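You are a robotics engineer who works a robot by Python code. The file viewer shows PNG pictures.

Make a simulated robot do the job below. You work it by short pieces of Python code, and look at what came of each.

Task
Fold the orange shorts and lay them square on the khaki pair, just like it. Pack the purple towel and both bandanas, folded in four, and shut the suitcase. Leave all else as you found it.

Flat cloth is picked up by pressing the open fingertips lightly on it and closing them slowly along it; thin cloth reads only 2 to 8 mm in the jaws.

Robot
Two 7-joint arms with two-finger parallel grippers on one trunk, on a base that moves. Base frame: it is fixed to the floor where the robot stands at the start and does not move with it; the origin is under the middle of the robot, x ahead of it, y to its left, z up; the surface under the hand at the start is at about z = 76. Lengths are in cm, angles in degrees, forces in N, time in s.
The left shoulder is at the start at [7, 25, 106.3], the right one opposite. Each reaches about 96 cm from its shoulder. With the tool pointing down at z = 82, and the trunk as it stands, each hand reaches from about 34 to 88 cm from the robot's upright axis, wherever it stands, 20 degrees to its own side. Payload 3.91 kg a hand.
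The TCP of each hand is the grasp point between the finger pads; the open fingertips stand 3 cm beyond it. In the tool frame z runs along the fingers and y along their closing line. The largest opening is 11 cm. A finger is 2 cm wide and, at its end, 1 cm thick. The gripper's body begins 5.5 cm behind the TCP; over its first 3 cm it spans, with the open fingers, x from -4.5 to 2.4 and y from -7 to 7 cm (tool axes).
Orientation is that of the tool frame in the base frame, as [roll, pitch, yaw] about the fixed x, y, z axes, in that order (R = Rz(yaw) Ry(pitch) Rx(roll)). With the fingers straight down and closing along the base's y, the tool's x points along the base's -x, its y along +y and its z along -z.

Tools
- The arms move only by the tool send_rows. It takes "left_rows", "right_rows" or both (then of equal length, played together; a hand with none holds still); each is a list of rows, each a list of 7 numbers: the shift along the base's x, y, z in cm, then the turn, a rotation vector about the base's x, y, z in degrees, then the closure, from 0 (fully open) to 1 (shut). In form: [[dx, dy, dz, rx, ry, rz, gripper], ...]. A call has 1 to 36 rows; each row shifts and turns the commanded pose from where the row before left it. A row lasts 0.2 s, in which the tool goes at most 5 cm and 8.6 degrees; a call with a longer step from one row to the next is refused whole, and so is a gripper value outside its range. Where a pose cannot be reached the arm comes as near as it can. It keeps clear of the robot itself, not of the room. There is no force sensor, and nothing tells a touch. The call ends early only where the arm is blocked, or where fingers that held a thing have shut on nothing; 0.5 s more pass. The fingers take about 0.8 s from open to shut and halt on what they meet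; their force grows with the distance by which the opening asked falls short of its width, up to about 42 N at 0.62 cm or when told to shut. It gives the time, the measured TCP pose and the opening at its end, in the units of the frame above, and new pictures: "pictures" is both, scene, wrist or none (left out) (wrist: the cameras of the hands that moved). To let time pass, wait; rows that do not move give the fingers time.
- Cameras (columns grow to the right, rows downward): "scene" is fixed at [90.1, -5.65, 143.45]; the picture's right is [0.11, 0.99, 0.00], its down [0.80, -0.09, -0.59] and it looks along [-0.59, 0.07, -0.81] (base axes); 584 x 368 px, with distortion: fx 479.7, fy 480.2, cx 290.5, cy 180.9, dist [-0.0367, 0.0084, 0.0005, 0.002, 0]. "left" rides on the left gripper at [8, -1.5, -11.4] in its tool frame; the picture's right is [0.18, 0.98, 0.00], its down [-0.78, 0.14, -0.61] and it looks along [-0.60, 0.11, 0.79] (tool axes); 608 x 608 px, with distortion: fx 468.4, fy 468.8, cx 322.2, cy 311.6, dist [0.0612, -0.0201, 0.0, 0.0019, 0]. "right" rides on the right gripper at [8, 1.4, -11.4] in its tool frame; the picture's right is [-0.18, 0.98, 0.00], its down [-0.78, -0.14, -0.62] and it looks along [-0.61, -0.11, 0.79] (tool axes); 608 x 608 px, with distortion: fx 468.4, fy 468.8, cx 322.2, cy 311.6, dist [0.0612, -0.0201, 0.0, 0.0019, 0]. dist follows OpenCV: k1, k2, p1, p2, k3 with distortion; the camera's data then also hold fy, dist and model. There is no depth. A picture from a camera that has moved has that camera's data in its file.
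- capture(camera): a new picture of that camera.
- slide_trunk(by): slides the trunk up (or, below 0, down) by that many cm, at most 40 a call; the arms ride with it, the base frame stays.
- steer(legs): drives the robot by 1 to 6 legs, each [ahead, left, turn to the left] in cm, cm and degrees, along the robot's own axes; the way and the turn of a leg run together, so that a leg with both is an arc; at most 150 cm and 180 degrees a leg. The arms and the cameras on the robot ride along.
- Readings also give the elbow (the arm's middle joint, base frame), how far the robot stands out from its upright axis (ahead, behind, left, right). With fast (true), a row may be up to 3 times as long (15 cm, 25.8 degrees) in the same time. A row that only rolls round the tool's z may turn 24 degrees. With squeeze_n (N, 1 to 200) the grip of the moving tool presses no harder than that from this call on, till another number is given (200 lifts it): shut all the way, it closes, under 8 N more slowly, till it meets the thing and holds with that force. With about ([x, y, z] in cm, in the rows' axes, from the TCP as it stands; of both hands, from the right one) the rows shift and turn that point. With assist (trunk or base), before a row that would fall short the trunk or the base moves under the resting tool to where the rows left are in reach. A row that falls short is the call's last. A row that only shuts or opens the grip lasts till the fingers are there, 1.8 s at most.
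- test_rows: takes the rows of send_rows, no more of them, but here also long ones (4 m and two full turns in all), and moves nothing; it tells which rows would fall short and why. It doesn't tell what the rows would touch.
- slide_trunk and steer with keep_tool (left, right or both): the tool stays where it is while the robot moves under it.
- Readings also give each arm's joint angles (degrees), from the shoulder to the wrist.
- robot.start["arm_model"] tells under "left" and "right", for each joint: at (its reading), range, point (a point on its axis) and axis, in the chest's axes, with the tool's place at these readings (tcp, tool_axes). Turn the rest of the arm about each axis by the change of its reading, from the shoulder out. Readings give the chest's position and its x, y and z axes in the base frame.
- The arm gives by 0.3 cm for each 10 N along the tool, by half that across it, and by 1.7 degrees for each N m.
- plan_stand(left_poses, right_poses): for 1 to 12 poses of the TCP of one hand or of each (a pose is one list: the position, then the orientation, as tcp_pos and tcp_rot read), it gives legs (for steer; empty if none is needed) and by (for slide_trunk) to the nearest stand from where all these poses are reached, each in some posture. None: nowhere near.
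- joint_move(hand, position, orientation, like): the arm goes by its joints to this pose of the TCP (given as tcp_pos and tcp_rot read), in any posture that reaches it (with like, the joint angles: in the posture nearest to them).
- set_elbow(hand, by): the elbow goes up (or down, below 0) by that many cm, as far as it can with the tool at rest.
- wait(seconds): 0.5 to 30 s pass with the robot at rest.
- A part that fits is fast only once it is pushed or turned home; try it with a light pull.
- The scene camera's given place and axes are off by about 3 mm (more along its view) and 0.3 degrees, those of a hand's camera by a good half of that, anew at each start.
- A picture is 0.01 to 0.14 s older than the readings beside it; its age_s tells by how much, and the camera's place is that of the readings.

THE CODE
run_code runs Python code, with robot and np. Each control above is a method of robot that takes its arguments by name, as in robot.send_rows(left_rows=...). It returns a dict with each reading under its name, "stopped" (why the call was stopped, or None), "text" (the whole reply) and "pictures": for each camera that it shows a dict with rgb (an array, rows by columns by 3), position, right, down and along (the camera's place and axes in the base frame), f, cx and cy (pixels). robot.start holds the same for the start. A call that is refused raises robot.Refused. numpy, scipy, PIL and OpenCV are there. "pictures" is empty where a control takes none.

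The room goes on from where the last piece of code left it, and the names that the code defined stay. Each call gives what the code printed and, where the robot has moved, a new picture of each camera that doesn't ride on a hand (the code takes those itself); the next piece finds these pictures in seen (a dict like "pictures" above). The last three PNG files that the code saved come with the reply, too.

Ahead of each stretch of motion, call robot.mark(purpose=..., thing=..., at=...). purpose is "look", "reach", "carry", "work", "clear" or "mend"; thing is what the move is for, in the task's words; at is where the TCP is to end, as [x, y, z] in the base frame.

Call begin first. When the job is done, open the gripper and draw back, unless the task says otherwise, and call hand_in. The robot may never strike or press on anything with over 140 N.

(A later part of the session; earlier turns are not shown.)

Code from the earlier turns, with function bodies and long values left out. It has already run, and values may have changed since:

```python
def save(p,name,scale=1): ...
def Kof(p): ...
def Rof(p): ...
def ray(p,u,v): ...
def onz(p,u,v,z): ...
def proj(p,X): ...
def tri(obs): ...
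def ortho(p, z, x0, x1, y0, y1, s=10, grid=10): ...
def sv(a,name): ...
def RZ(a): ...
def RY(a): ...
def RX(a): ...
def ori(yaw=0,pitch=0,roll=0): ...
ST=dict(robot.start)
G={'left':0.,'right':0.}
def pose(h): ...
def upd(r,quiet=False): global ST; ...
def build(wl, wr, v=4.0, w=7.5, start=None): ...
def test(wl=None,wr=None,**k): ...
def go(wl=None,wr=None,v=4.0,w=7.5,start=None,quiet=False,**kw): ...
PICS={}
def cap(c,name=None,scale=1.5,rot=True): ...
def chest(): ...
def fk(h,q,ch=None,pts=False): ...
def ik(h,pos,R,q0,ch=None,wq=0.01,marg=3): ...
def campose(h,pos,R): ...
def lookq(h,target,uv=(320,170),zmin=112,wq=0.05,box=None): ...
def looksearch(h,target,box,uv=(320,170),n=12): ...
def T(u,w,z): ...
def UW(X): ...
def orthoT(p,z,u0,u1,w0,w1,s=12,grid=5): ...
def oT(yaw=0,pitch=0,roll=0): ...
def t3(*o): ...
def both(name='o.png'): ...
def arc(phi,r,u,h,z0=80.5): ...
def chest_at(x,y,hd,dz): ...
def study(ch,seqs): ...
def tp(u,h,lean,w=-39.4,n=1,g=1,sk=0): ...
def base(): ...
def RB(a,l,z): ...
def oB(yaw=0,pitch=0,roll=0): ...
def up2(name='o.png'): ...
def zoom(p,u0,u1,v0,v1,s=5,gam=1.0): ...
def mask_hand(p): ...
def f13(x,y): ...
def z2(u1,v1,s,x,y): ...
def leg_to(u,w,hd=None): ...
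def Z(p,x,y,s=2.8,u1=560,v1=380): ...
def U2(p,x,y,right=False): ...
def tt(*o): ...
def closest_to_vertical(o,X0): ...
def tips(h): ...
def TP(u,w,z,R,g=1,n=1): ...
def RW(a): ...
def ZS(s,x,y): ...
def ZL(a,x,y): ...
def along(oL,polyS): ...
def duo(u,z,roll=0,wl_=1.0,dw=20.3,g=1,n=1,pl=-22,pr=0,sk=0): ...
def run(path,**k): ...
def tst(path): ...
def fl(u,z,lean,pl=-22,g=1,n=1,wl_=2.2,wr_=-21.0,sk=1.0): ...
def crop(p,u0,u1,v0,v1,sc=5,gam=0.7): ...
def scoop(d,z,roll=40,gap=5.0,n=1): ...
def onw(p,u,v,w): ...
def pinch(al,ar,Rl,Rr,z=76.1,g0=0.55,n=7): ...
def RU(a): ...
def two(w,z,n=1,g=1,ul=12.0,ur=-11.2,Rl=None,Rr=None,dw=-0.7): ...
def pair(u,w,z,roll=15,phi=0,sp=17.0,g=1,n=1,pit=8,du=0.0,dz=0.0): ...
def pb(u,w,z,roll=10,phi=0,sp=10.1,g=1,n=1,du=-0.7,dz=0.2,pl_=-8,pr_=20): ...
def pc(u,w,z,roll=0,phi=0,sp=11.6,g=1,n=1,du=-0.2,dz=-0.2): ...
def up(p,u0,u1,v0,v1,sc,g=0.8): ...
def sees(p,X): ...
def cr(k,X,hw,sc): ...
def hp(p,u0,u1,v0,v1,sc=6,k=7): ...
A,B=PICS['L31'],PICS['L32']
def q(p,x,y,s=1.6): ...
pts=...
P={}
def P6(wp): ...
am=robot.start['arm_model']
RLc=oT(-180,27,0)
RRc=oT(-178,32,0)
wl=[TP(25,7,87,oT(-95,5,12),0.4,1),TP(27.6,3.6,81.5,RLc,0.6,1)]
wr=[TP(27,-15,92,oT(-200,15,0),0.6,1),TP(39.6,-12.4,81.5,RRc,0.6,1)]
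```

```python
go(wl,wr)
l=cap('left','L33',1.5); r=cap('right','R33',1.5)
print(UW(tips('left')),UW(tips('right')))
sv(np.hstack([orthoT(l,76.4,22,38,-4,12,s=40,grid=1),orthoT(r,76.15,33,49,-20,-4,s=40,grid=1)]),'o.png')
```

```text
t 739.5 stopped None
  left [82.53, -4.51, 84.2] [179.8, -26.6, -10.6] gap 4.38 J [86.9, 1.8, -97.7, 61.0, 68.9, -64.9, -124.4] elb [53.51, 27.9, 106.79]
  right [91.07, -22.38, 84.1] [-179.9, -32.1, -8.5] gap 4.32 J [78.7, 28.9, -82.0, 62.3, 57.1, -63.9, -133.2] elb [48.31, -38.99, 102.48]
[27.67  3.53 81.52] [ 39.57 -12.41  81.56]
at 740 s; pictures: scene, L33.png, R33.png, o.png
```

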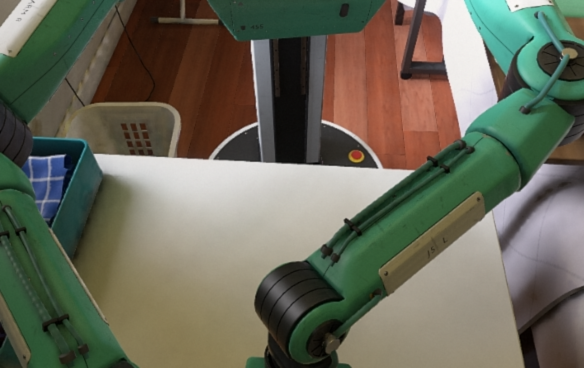

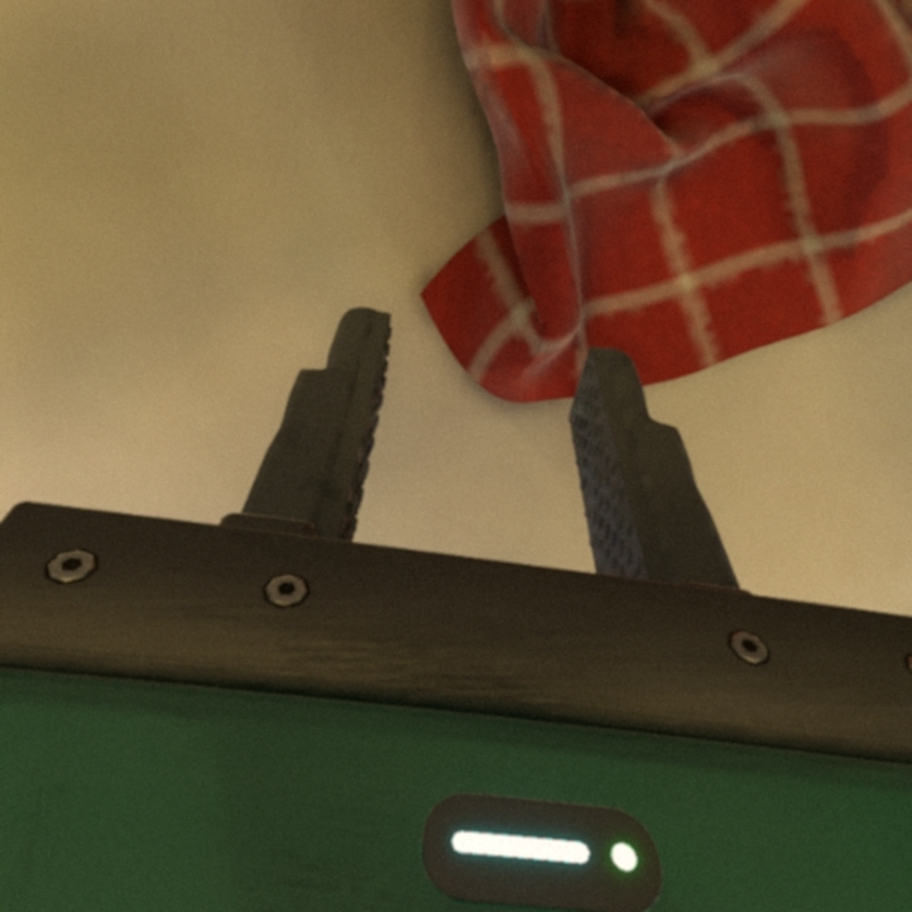

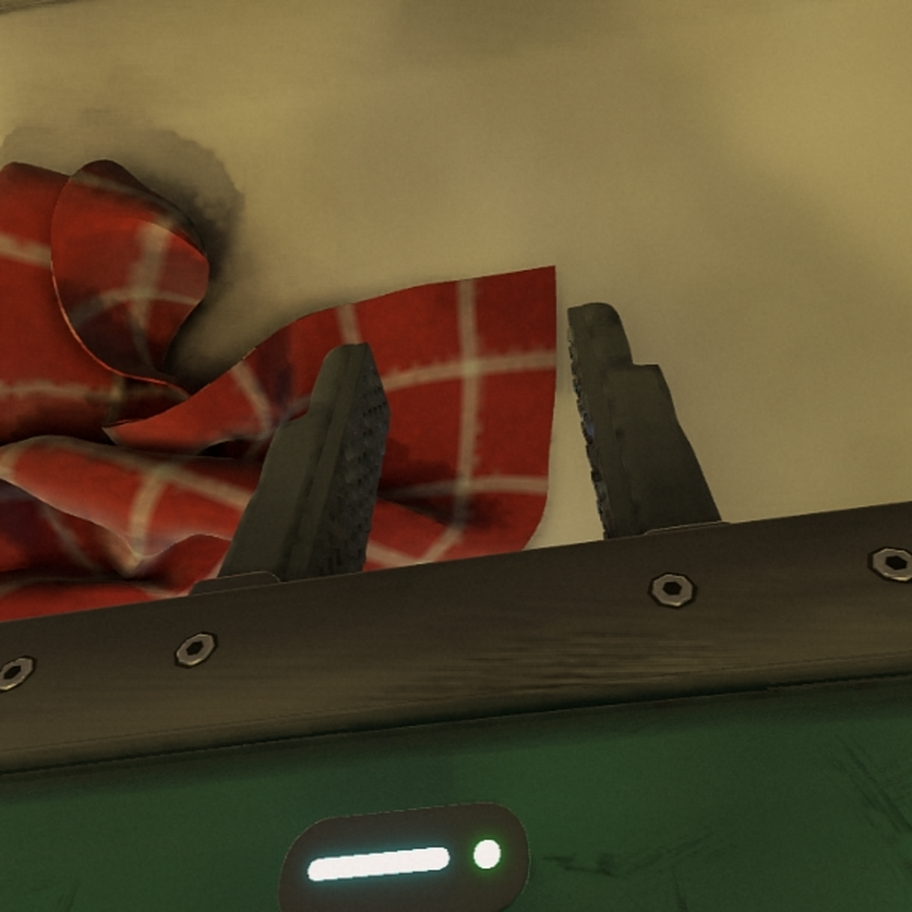

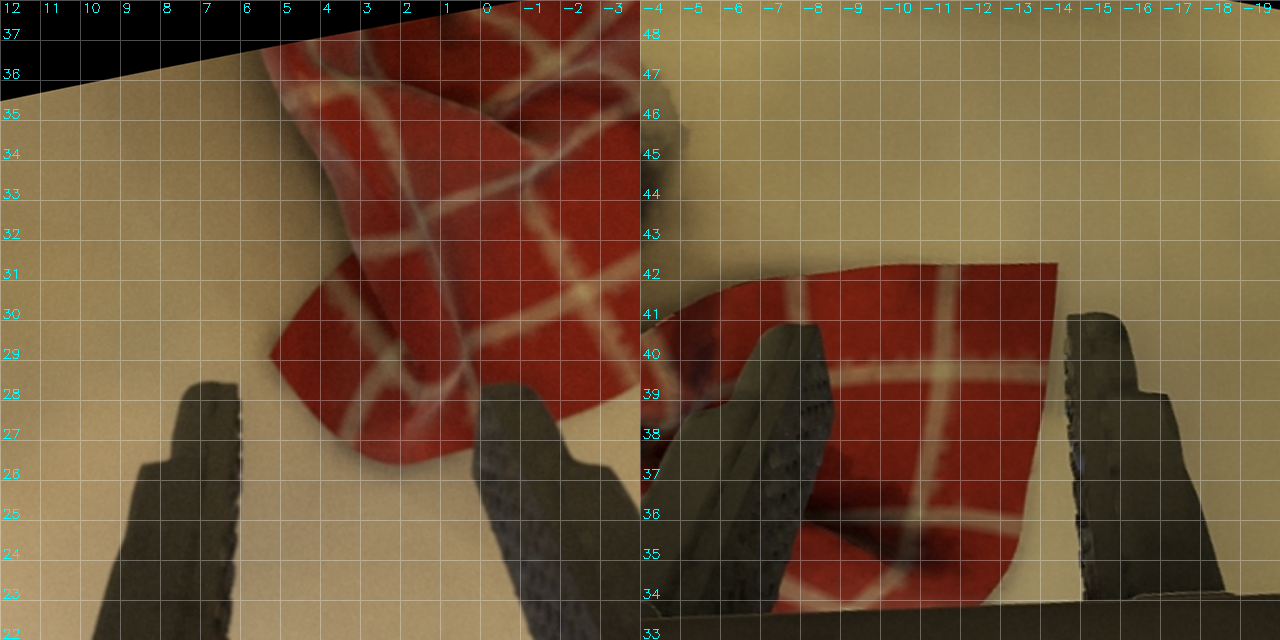

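```python
aL=(29.2,3.85); aR=(41.6,-12.55)
wl=[TP(aL[0]-0.3,aL[1],78,RLc,0.63,2),TP(*aL,76.25,RLc,0.63,2)]
wr=[TP(aR[0]-0.3,aR[1],77.8,RRc,0.63,2),TP(*aR,76.0,RRc,0.63,2)]
go(wl,wr)
print(UW(tips('left')),UW(tips('right')))
l=cap('left'); r=cap('right')
sv(np.hstack([crop(l,180,480,100,360,3,0.7),crop(r,160,460,100,360,3,0.7)]),'o.png')
```

```text
t 740.9 stopped None
  left [83.93, -4.5, 79.33] [180.0, -27.5, -10.3] gap 4.08 J [82.4, -0.7, -98.7, 54.3, 66.3, -60.4, -126.1] elb [53.1, 26.1, 103.8]
  right [93.0, -22.82, 78.9] [-179.7, -32.3, -8.6] gap 3.99 J [75.8, 24.7, -83.5, 52.2, 57.8, -57.0, -136.6] elb [49.11, -36.3, 100.5]
[29.08  3.82 76.67] [ 41.56 -12.48  76.36]
at 741 s; pictures: scene, o.png
```

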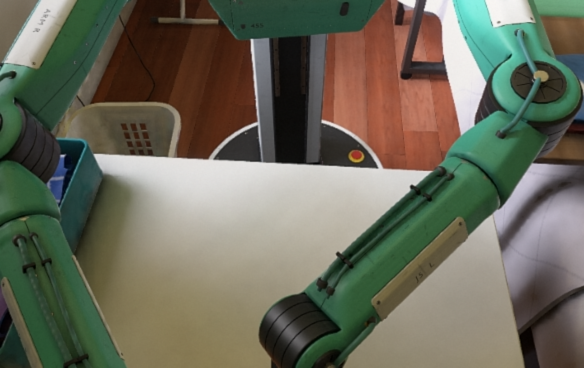

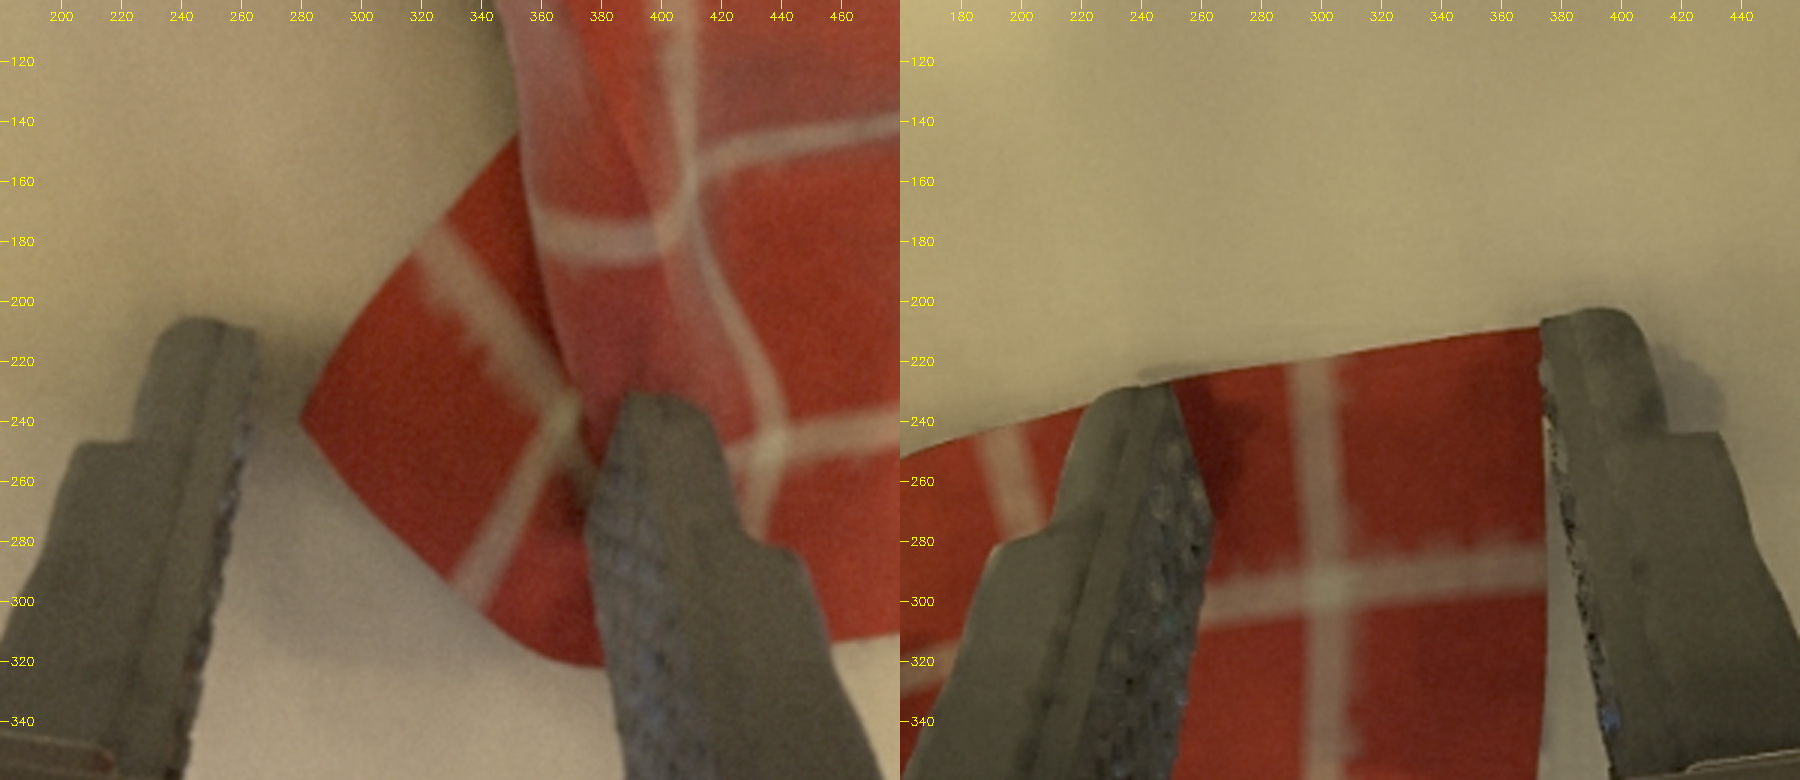

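```python
rows=[[0,0,-0.2,0,0,0,0.63]]+[[0,0,0,0,0,0,0.63+(0.95-0.63)*(k+1)/7] for k in range(7)]+[[0,0,0,0,0,0,0.98],[0,0,0,0,0,0,1.0],[0,0,0,0,0,0,1.0]]
r=upd(robot.send_rows(left_rows=rows,right_rows=rows,pictures='none',squeeze_n=15)); G['left']=G['right']=1.0
print(UW(tips('left')),UW(tips('right')))
l=cap('left'); r=cap('right')
sv(np.hstack([crop(l,180,480,100,360,3,0.7),crop(r,160,460,100,360,3,0.7)]),'o.png')
```

```text
t 749.6 stopped stopped in row 8 (right hand): the held thing left the tool; the commanded pose is now the measured one
  left [84.08, -4.51, 79.33] [-180.0, -27.7, -10.5] gap 0.51 J [82.9, -0.7, -99.6, 54.4, 66.9, -59.8, -125.9] elb [53.1, 26.21, 104.1]
  right [93.23, -22.81, 78.91] [179.9, -32.2, -8.2] gap 0.54 J [75.9, 24.4, -83.4, 51.8, 57.7, -57.2, -137.0] elb [49.2, -36.09, 100.51]
[29.24  3.83 76.67] [ 41.78 -12.44  76.37]
at 750 s; pictures: scene, o.png
```

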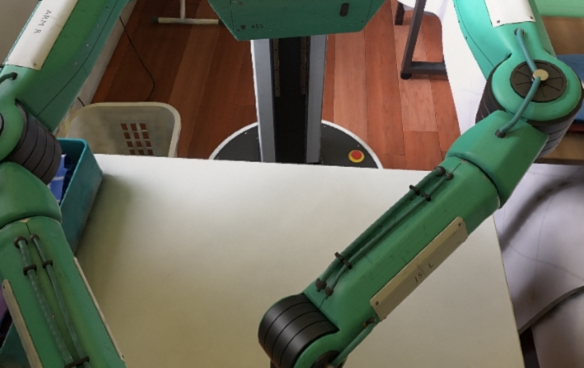

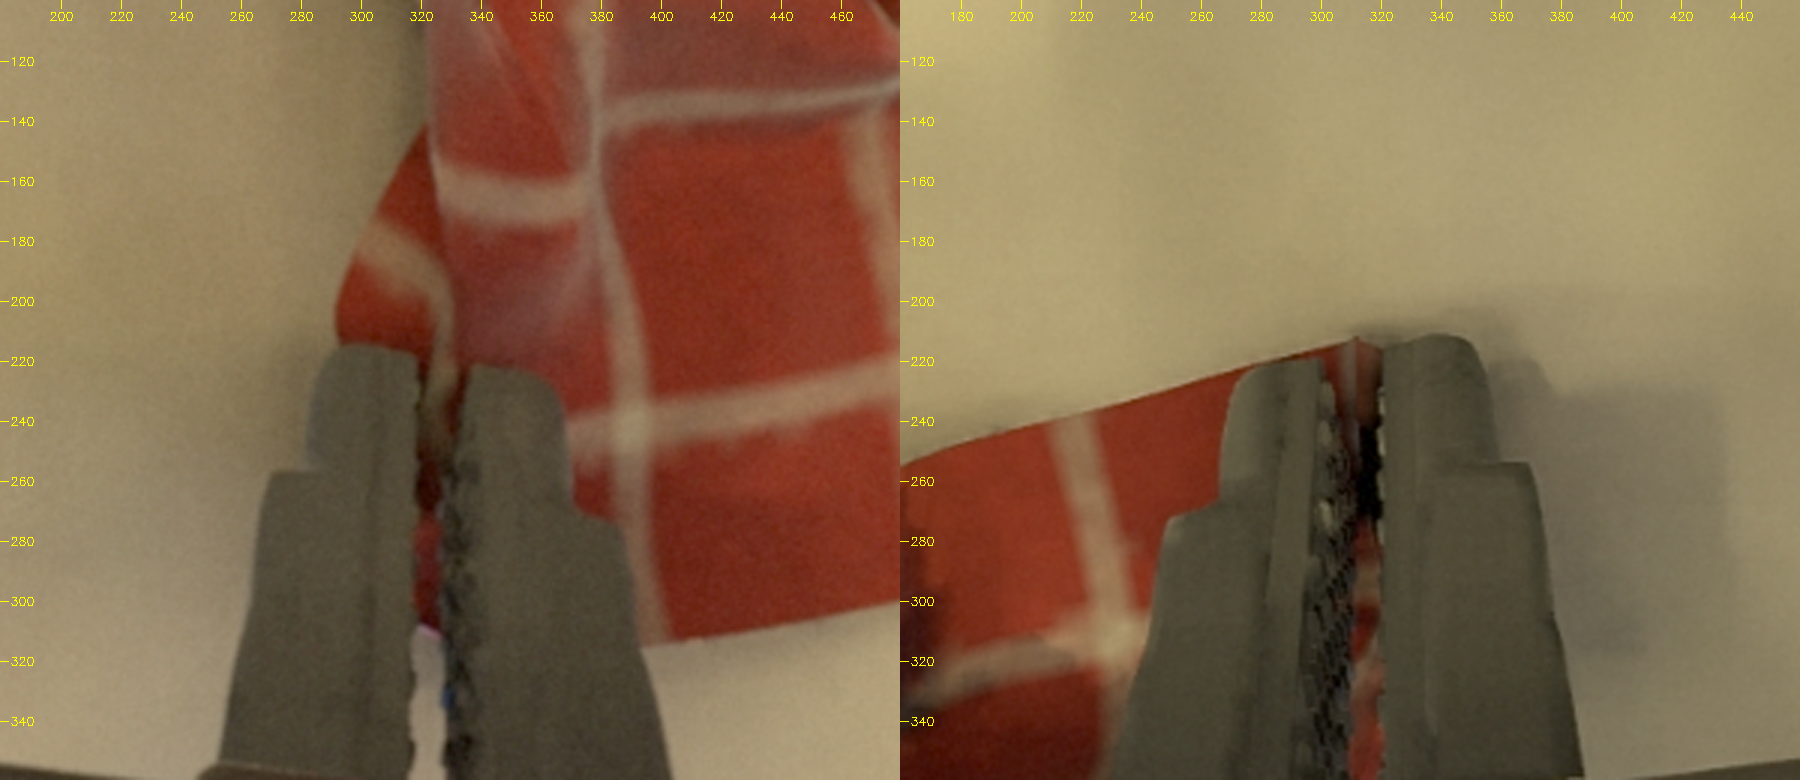

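```python
rows=[[0,0,0,0,0,0,1.0]]
r=upd(robot.send_rows(left_rows=rows,right_rows=rows,pictures='none'))
robot.mark(purpose='work',thing='red bandana',at=[float(x) for x in T(27,4.5,85)])
go([TP(27.5,4.3,81.5,RLc,1,3)],[TP(39.5,-13,81.5,RRc,1,3)])
l=cap('left'); r=cap('right')
sv(np.hstack([crop(l,130,530,20,380,2,0.7),crop(r,110,510,20,380,2,0.7)]),'o.png')
```

```text
t 750.7 stopped None
  left [84.02, -4.52, 79.33] [-180.0, -27.7, -10.5] gap 0.21 J [82.9, -0.6, -99.6, 54.6, 66.8, -59.8, -125.8] elb [53.1, 26.21, 104.1]
  right [93.19, -22.77, 78.91] [-179.9, -32.3, -8.3] gap 0.21 J [75.8, 24.5, -83.3, 52.0, 57.6, -57.0, -136.9] elb [49.19, -36.2, 100.51]
t 751.9 stopped None
  left [82.52, -3.76, 84.04] [-180.0, -27.0, -10.5] gap 0.21 J [86.7, 2.9, -97.6, 62.4, 68.0, -64.8, -123.8] elb [53.49, 28.6, 106.8]
  right [90.9, -22.98, 83.9] [179.5, -31.7, -8.1] gap 0.21 J [78.8, 29.4, -82.5, 62.4, 57.6, -63.9, -133.8] elb [48.19, -39.29, 102.7]
at 752 s; pictures: scene, o.png
```

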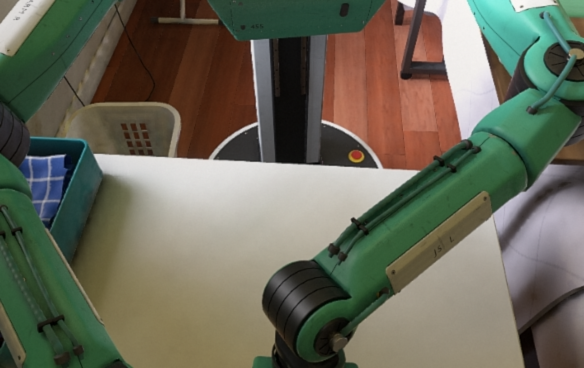

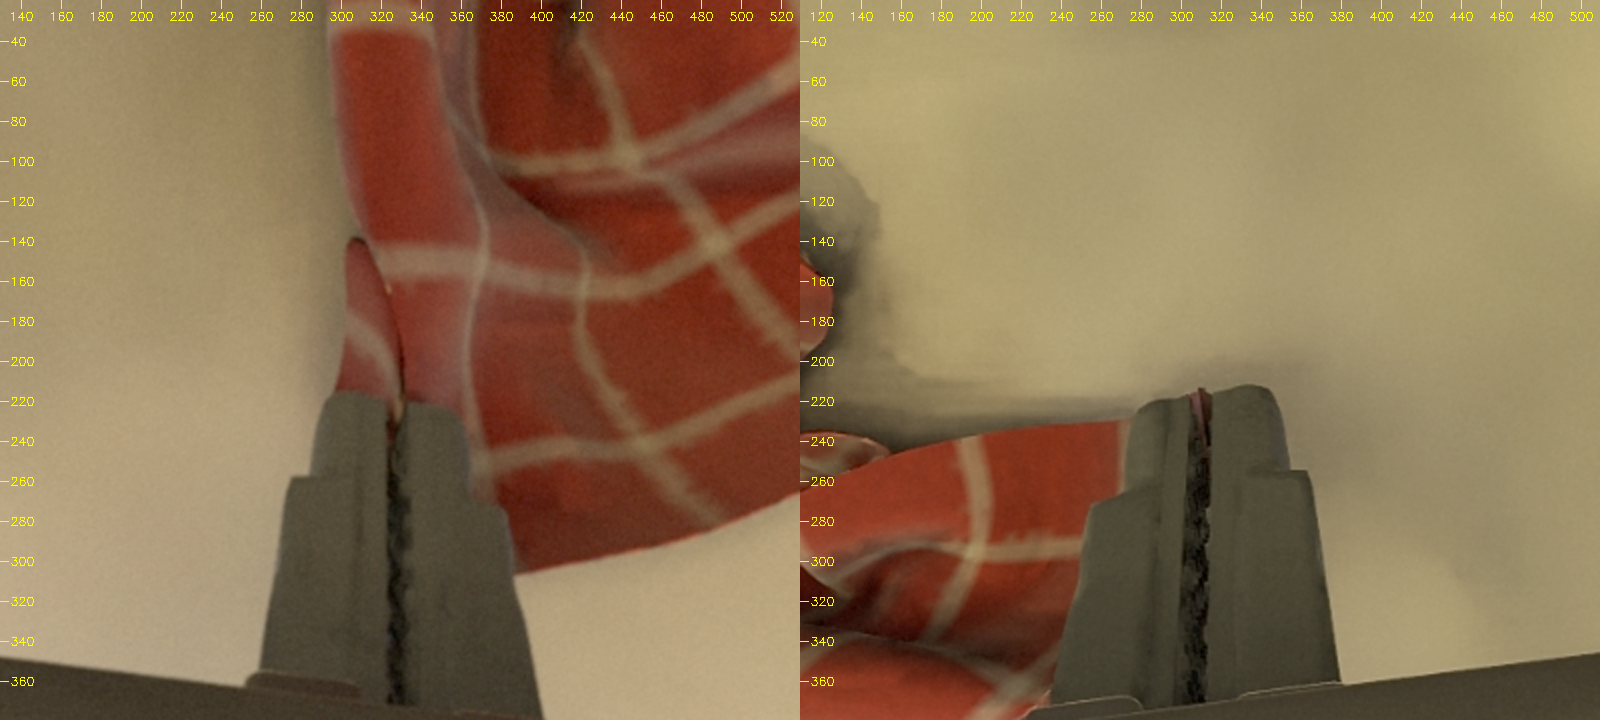

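```python
robot.mark(purpose='work',thing='red bandana',at=[float(x) for x in T(18,11,110)])
wl=[TP(23.5,8,85.5,RW(-14)*oT(-135,0,0),1,1),TP(18,11,88,oT(-90,-6,0),1,1)]
wr=[TP(30,-13,85.5,RW(-16)*oT(-225,0,0),1,1),TP(18,-12.8,87.8,oT(-270,-6,0),1,1)]
r=test(wl,wr)
if 'short' not in r['text']:
    r=go(wl,wr)
    if not r['stopped']: upd(robot.slide_trunk(by=19))
print(UW(tips('left')),UW(tips('right')))
l=cap('left'); r=cap('right')
sv(np.hstack([l['rgb'],r['rgb']]),'o.png')
```

```text
14 rows: every row is in reach
t 755.3 stopped None
  left [75.83, 4.69, 91.02] [-179.7, 6.0, 79.8] gap 0.21 J [87.5, 13.3, -84.2, 68.0, 90.1, -89.7, -45.2] elb [52.9, 35.81, 107.91]
  right [71.24, -19.47, 90.8] [179.7, 5.8, -100.9] gap 0.21 J [74.3, 39.9, -65.4, 89.9, 80.9, -99.2, -33.0] elb [43.92, -45.6, 101.5]
t 758.4 stopped None
  left [75.9, 4.65, 109.92] [-179.7, 6.0, 79.6] gap 0.21 J [87.4, 13.3, -84.2, 68.2, 90.0, -89.6, -45.2] elb [52.89, 35.91, 126.9]
  right [71.36, -19.42, 109.66] [179.6, 5.7, -100.7] gap 0.21 J [74.2, 39.9, -65.7, 90.0, 80.9, -99.0, -33.1] elb [43.88, -45.58, 120.59]
[ 18.12  11.03 106.94] [ 18.04 -12.85 106.67]
at 759 s; pictures: scene, o.png
```

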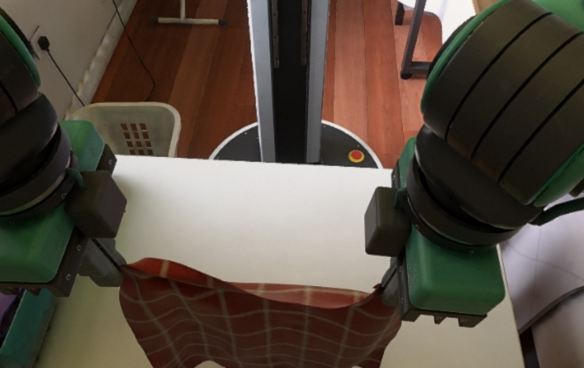

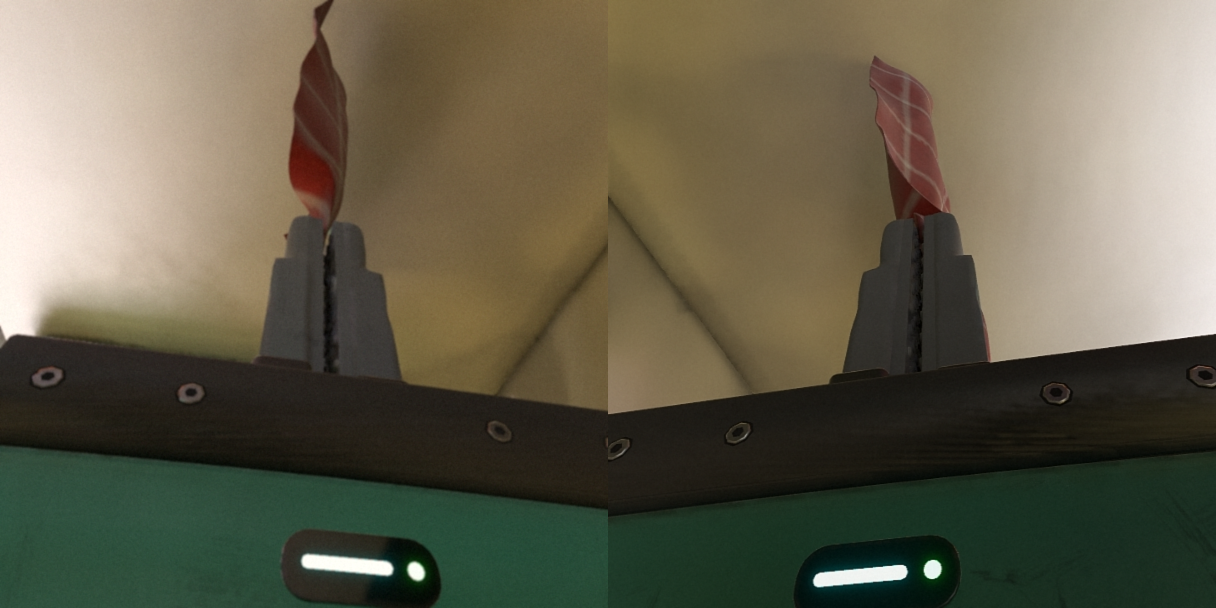

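```python
def p1(u,z,roll=0,sp=25.2,wc=-0.8,g=1,n=1,dul=0,dur=0,dz=-0.3):
    return (TP(u+dul,wc+sp/2,z,oT(-90,-6,roll),g,n),TP(u+dur,wc-sp/2,z+dz,oT(-270,-6,-roll),g,n))
robot.mark(purpose='work',thing='red bandana',at=[float(x) for x in T(-9.3,11.8,90)])
path=[p1(16,104,0,n=3),p1(10,101.3,4,n=3),p1(2,97.8,8,n=4),p1(-4.5,92,12,n=4),p1(-9,87.2,12,n=3)]
r=tst(path)
if 'short' not in r['text']: run(path)
print(UW(tips('left')),UW(tips('right')))
s=cap('scene'); l=cap('left'); r=cap('right')
sv(orthoT(s,76.4,-20,24,-22,22,s=20,grid=2),'o.png')
sv(np.hstack([l['rgb'],r['rgb']]),'o2.png')
```

```text
17 rows: every row is in reach
t 763.1 stopped None
  left [48.7, 10.45, 90.24] [167.8, 5.9, 79.2] gap 0.21 J [67.2, 34.5, -100.0, 123.4, 49.5, -74.8, -4.8] elb [45.01, 49.68, 114.9]
  right [43.9, -14.95, 89.97] [-168.1, 6.3, -100.4] gap 0.21 J [44.1, 53.5, -80.3, 135.0, 39.4, -82.8, 1.0] elb [30.82, -52.19, 110.41]
[-9.03 11.79 87.32] [ -9.14 -13.44  87.05]
at 763 s; pictures: scene, o.png, o2.png
```

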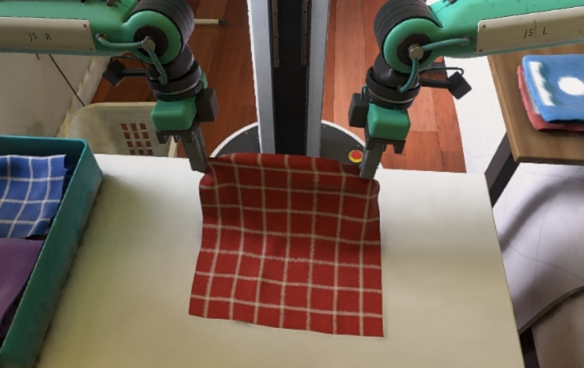

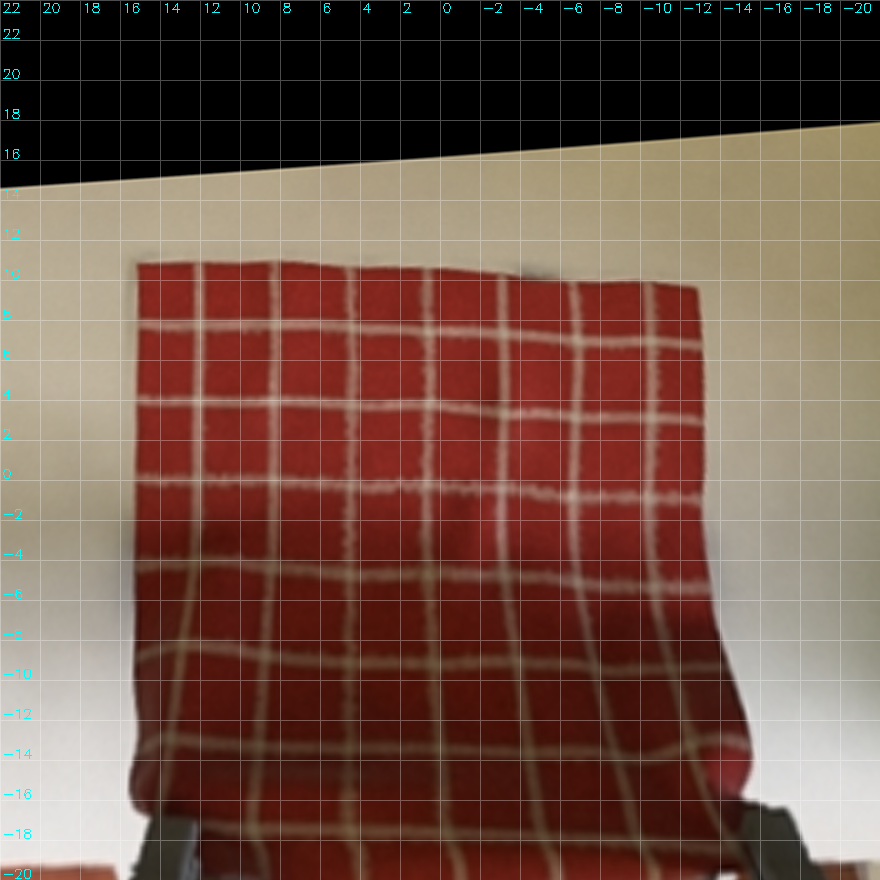

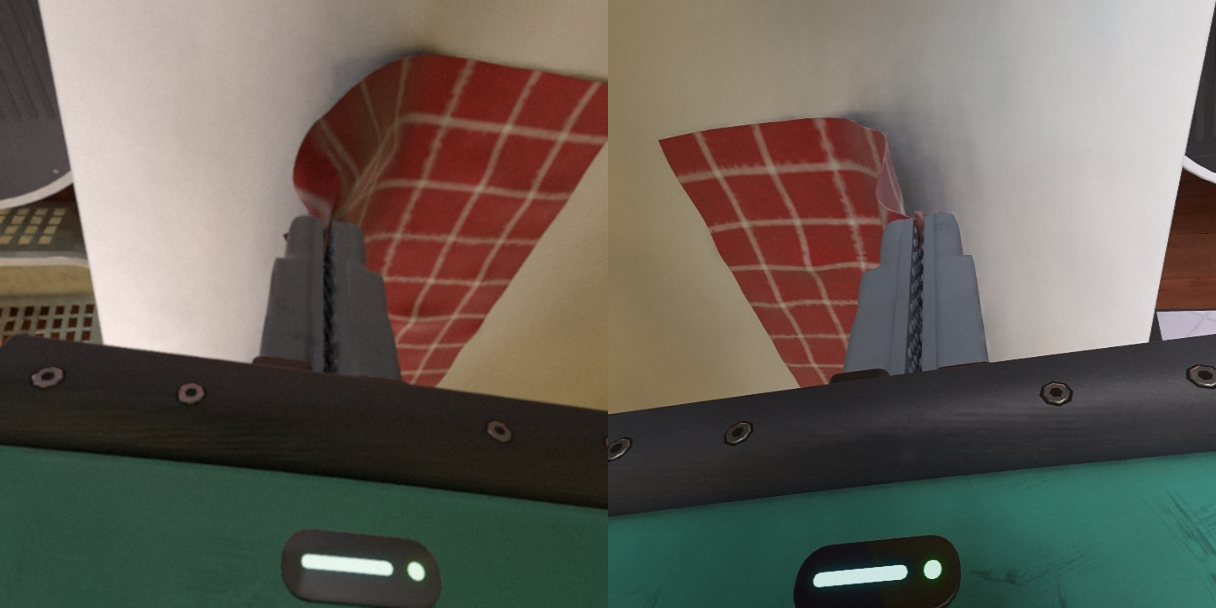

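```python
sv(np.hstack([orthoT(l,76.45,-12,14,2,20,s=30,grid=1),orthoT(r,76.15,-12,14,-18,0,s=30,grid=1)]),'o.png')
sv(crop(s,180,400,130,230,6,0.7),'o2.png')
print(proj(s,tips('left')),proj(s,tips('right')))
```

```text
[[366.07 175.57]] [[196.52 166.37]]
at 763 s; pictures: o.png, o2.png
```

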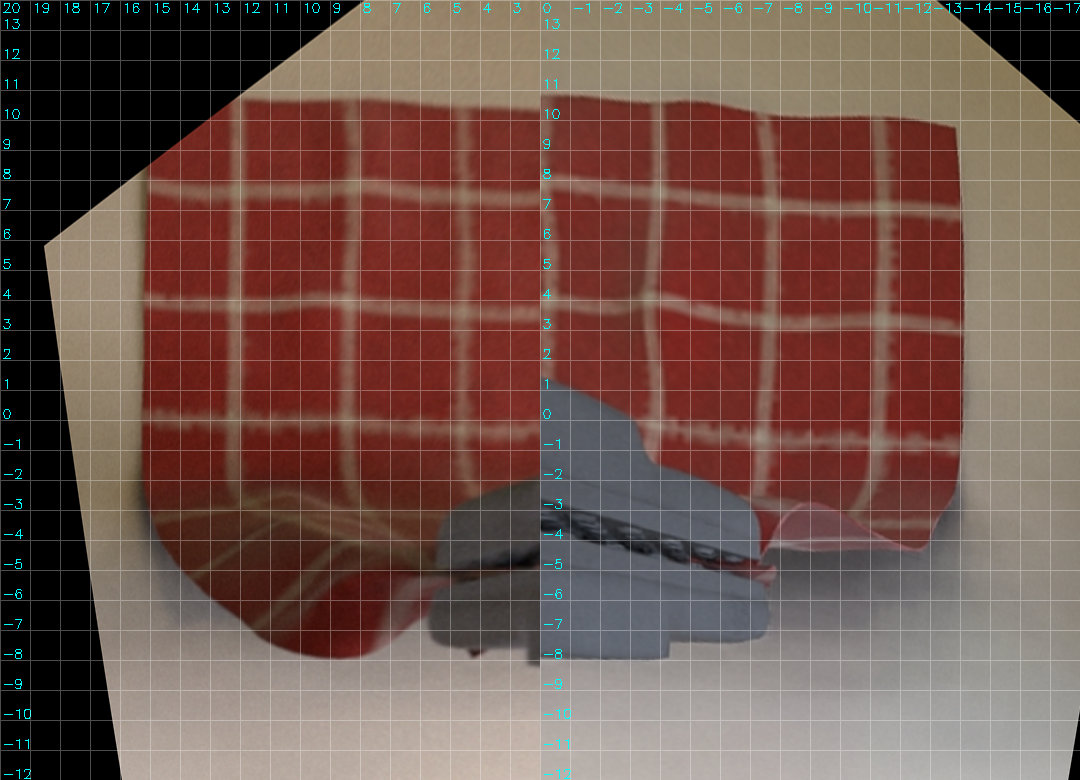

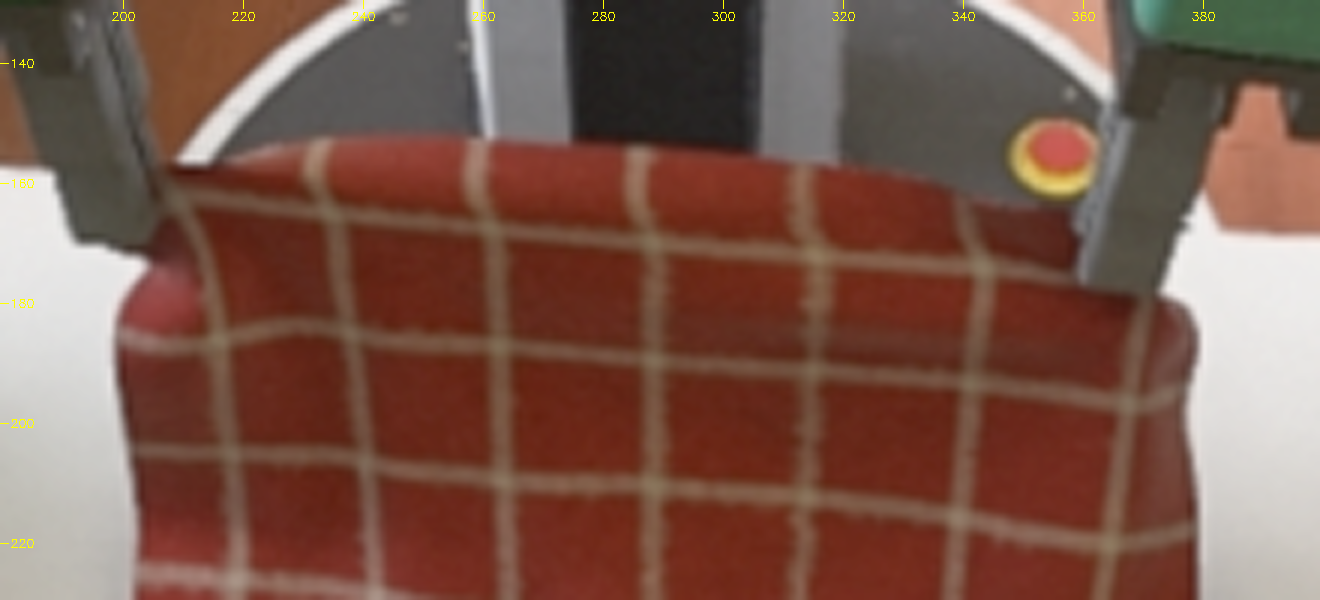

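```python
def p2(u,z,roll,g=1,n=1,du=-1.6,dz=-0.3,wl_=11.85,wr_=-12.75): return (TP(u,wl_,z,oT(-90,-6,roll),g,n),TP(u+du,wr_,z+dz,oT(-270,-6,-roll),g,n))
robot.mark(purpose='work',thing='red bandana',at=[float(x) for x in T(8.8,11.8,80)])
path=[p2(-5,85.5,0,n=3,du=-0.4,wr_=-13.1),p2(0,82.3,-12,n=3,du=-0.9),p2(4.3,79.5,-22,n=3,du=-1.3),p2(7.4,77.7,-28,n=3)]
r=tst(path)
if 'short' not in r['text']: run(path)
print(UW(tips('left')),UW(tips('right')))
s=cap('scene'); l=cap('left'); r=cap('right')
sv(np.hstack([orthoT(l,76.7,-8,14,0,20,s=30,grid=1),orthoT(r,76.4,-8,14,-20,0,s=30,grid=1)]),'o.png')
sv(np.hstack([l['rgb'],r['rgb']]),'o2.png')
```

```text
12 rows: every row is in reach
t 766.2 stopped None
  left [66.82, 7.09, 80.32] [-151.9, 6.0, 79.8] gap 0.21 J [64.8, 4.7, -93.6, 45.1, 95.1, -89.5, -61.1] elb [49.69, 29.89, 111.29]
  right [60.69, -17.33, 80.04] [152.6, 5.8, -100.5] gap 0.21 J [52.5, 34.0, -76.1, 74.7, 86.4, -88.5, -44.3] elb [40.51, -42.09, 107.89]
[ 7.35 11.81 77.69] [  5.81 -12.77  77.39]
at 766 s; pictures: scene, o.png, o2.png
```

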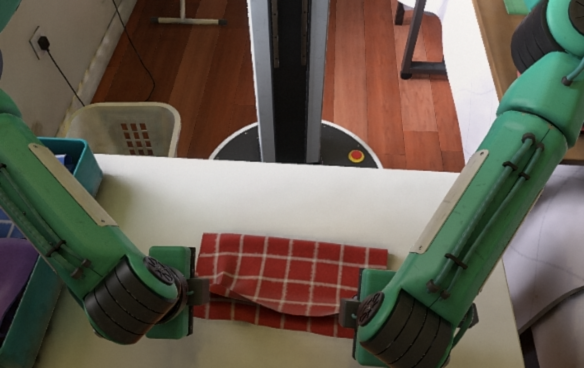

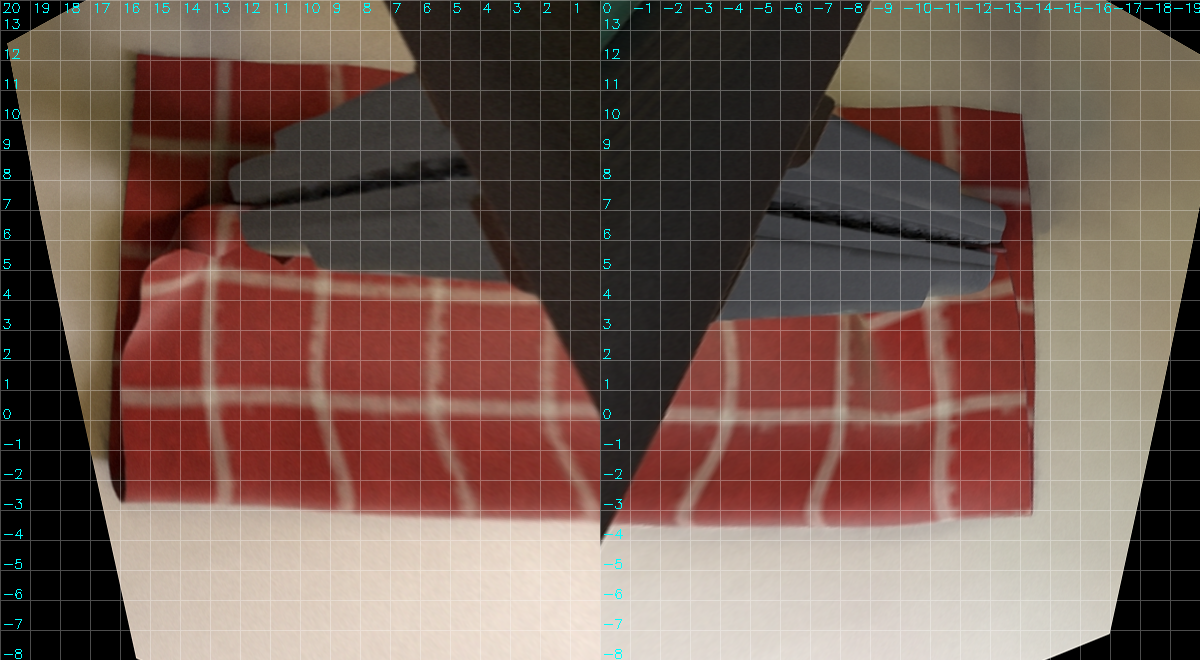

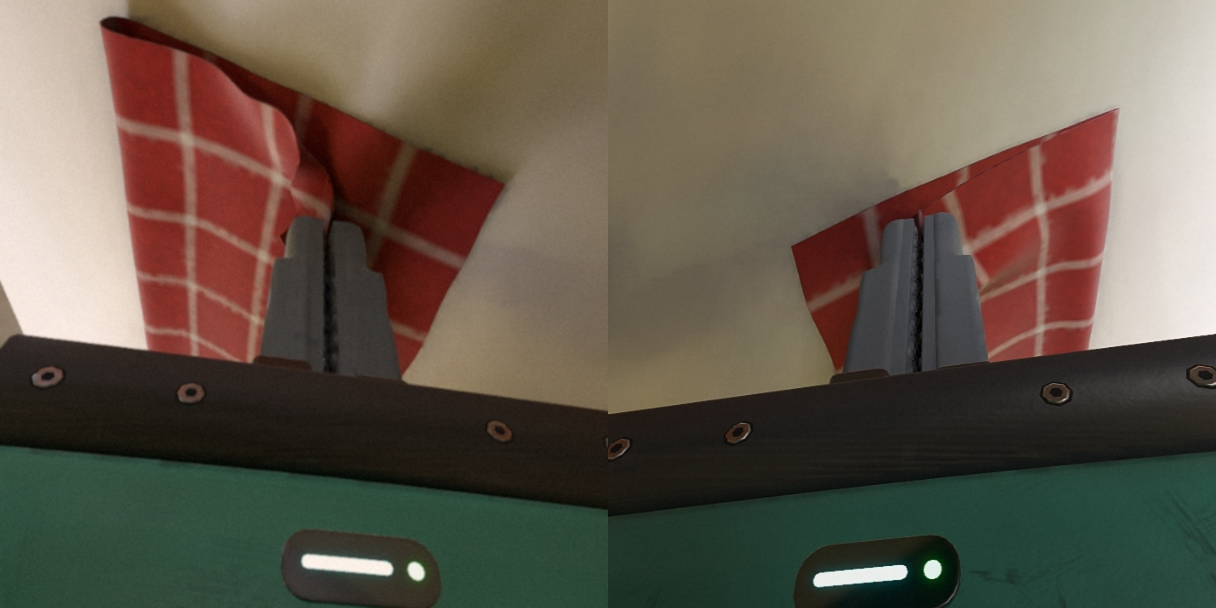

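```python
path=[p2(8.3,77.6,-28,n=2,du=-2.4,wl_=12.25),p2(8.5,77.8,-28,g=0.79,n=3,du=-2.4,wl_=12.25)]
r=run(path)
robot.mark(purpose='clear',thing='red bandana',at=[float(x) for x in T(14,13,88)])
path=[p2(13.3,77.8,-28,g=0.79,n=4,du=-2.2,wl_=13.6,wr_=-13.0),p2(14.5,84,-20,g=0.6,n=2,du=-2.2,wl_=13.6,wr_=-13.0)]
r=run(path)
s=cap('scene'); l=cap('left'); r=cap('right')
sv(np.hstack([orthoT(l,76.7,-8,16,-2,20,s=30,grid=1),orthoT(r,76.4,-8,16,-20,2,s=30,grid=1)]),'o.png')
sv(np.hstack([l['rgb'],r['rgb']]),'o2.png')
```

```text
t 767.7 stopped None
  left [68.05, 7.32, 80.38] [-152.3, 5.9, 79.4] gap 2.31 J [65.1, 3.3, -93.3, 41.5, 94.7, -90.0, -63.7] elb [49.8, 28.9, 111.49]
  right [61.04, -17.39, 80.15] [151.7, 5.9, -100.7] gap 2.28 J [52.7, 33.5, -75.8, 73.4, 87.1, -89.3, -45.0] elb [40.7, -41.78, 108.0]
t 769.2 stopped None
  left [72.13, 7.52, 80.34] [-151.8, 5.9, 79.4] gap 2.31 J [65.4, -14.9, -94.6, 1.4, 96.1, -93.5, -85.4] elb [48.01, 16.4, 112.29]
  right [65.88, -18.55, 80.17] [152.1, 6.0, -100.2] gap 2.28 J [55.7, 28.8, -75.2, 61.5, 87.0, -91.4, -52.3] elb [43.0, -38.88, 108.41]
at 769 s; pictures: scene, o.png, o2.png
```

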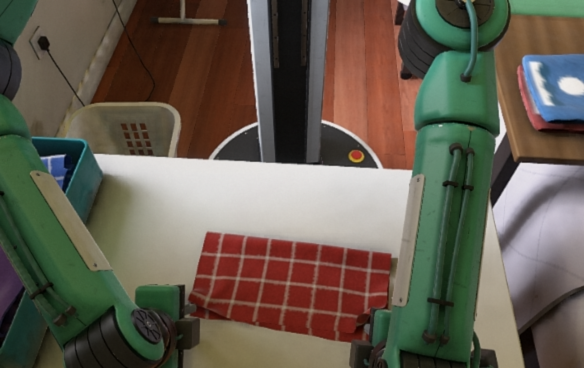

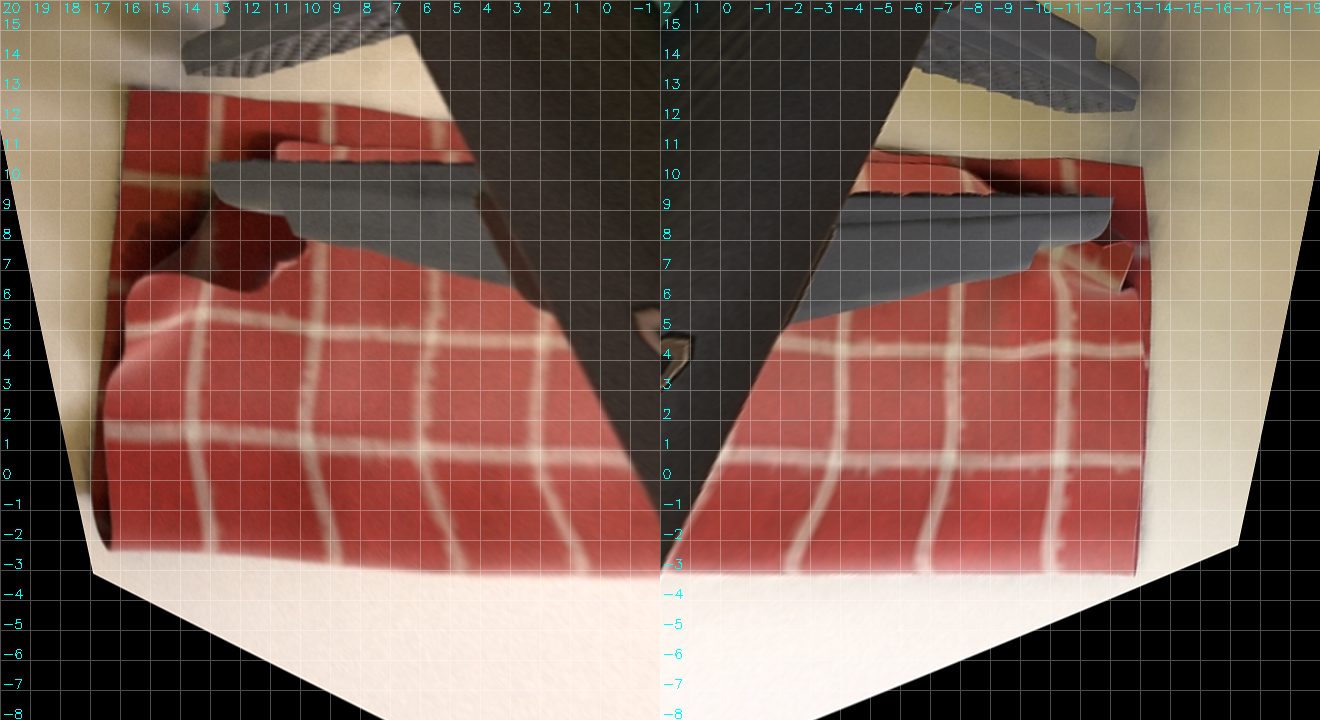

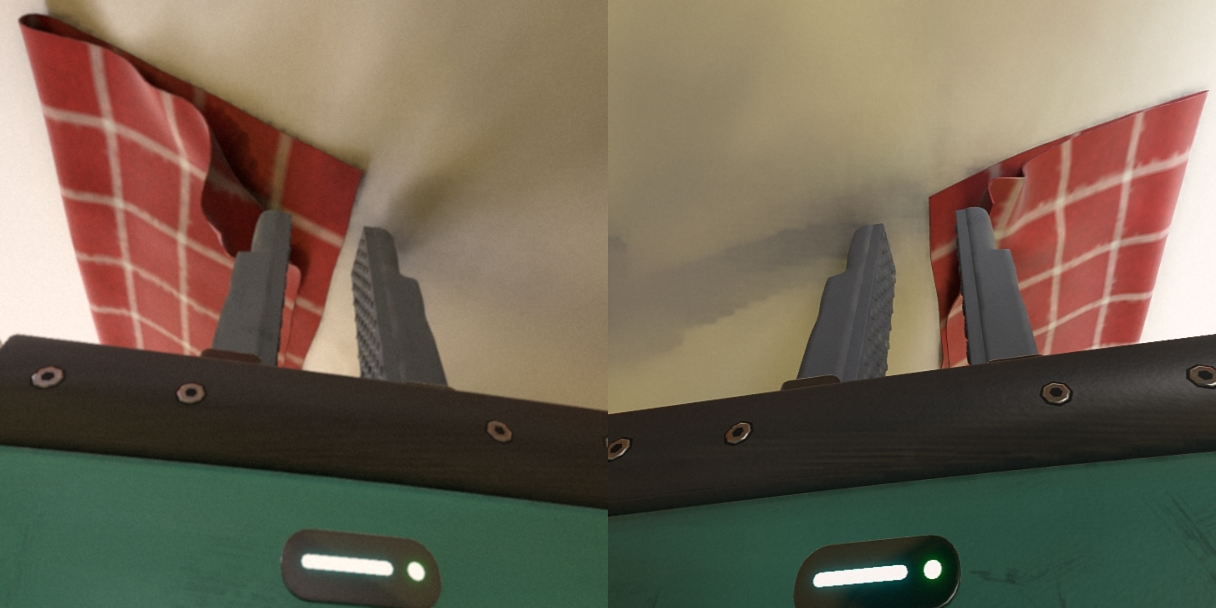

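```python
path=[p2(11,84,-12,g=0.6,n=3,du=-1.5,wl_=13.6,wr_=-13.0),p2(8,86,0,g=0.6,n=2,du=-1.0,wl_=16,wr_=-16.0)]
r=tst(path)
if 'short' not in r['text']: run(path)
s=cap('scene','S34'); l2=cap('left'); r2=cap('right')
sv(np.hstack([crop(l2,150,500,0,330,3,0.75),crop(r2,130,480,0,330,3,0.75)]),'o2.png')
sv(crop(s,170,410,215,355,6,0.75),'o.png')
```

```text
5 rows: every row is in reach
t 771.0 stopped None
  left [66.47, 11.63, 89.23] [179.6, 6.3, 79.3] gap 4.41 J [73.7, 26.8, -96.4, 87.2, 79.3, -70.6, -38.2] elb [48.7, 44.89, 117.79]
  right [59.84, -20.51, 88.69] [-179.8, 6.2, -100.6] gap 4.38 J [55.1, 49.8, -75.6, 104.5, 67.9, -77.4, -26.9] elb [35.6, -50.61, 113.11]
at 771 s; pictures: scene, S34.png, o.png
```

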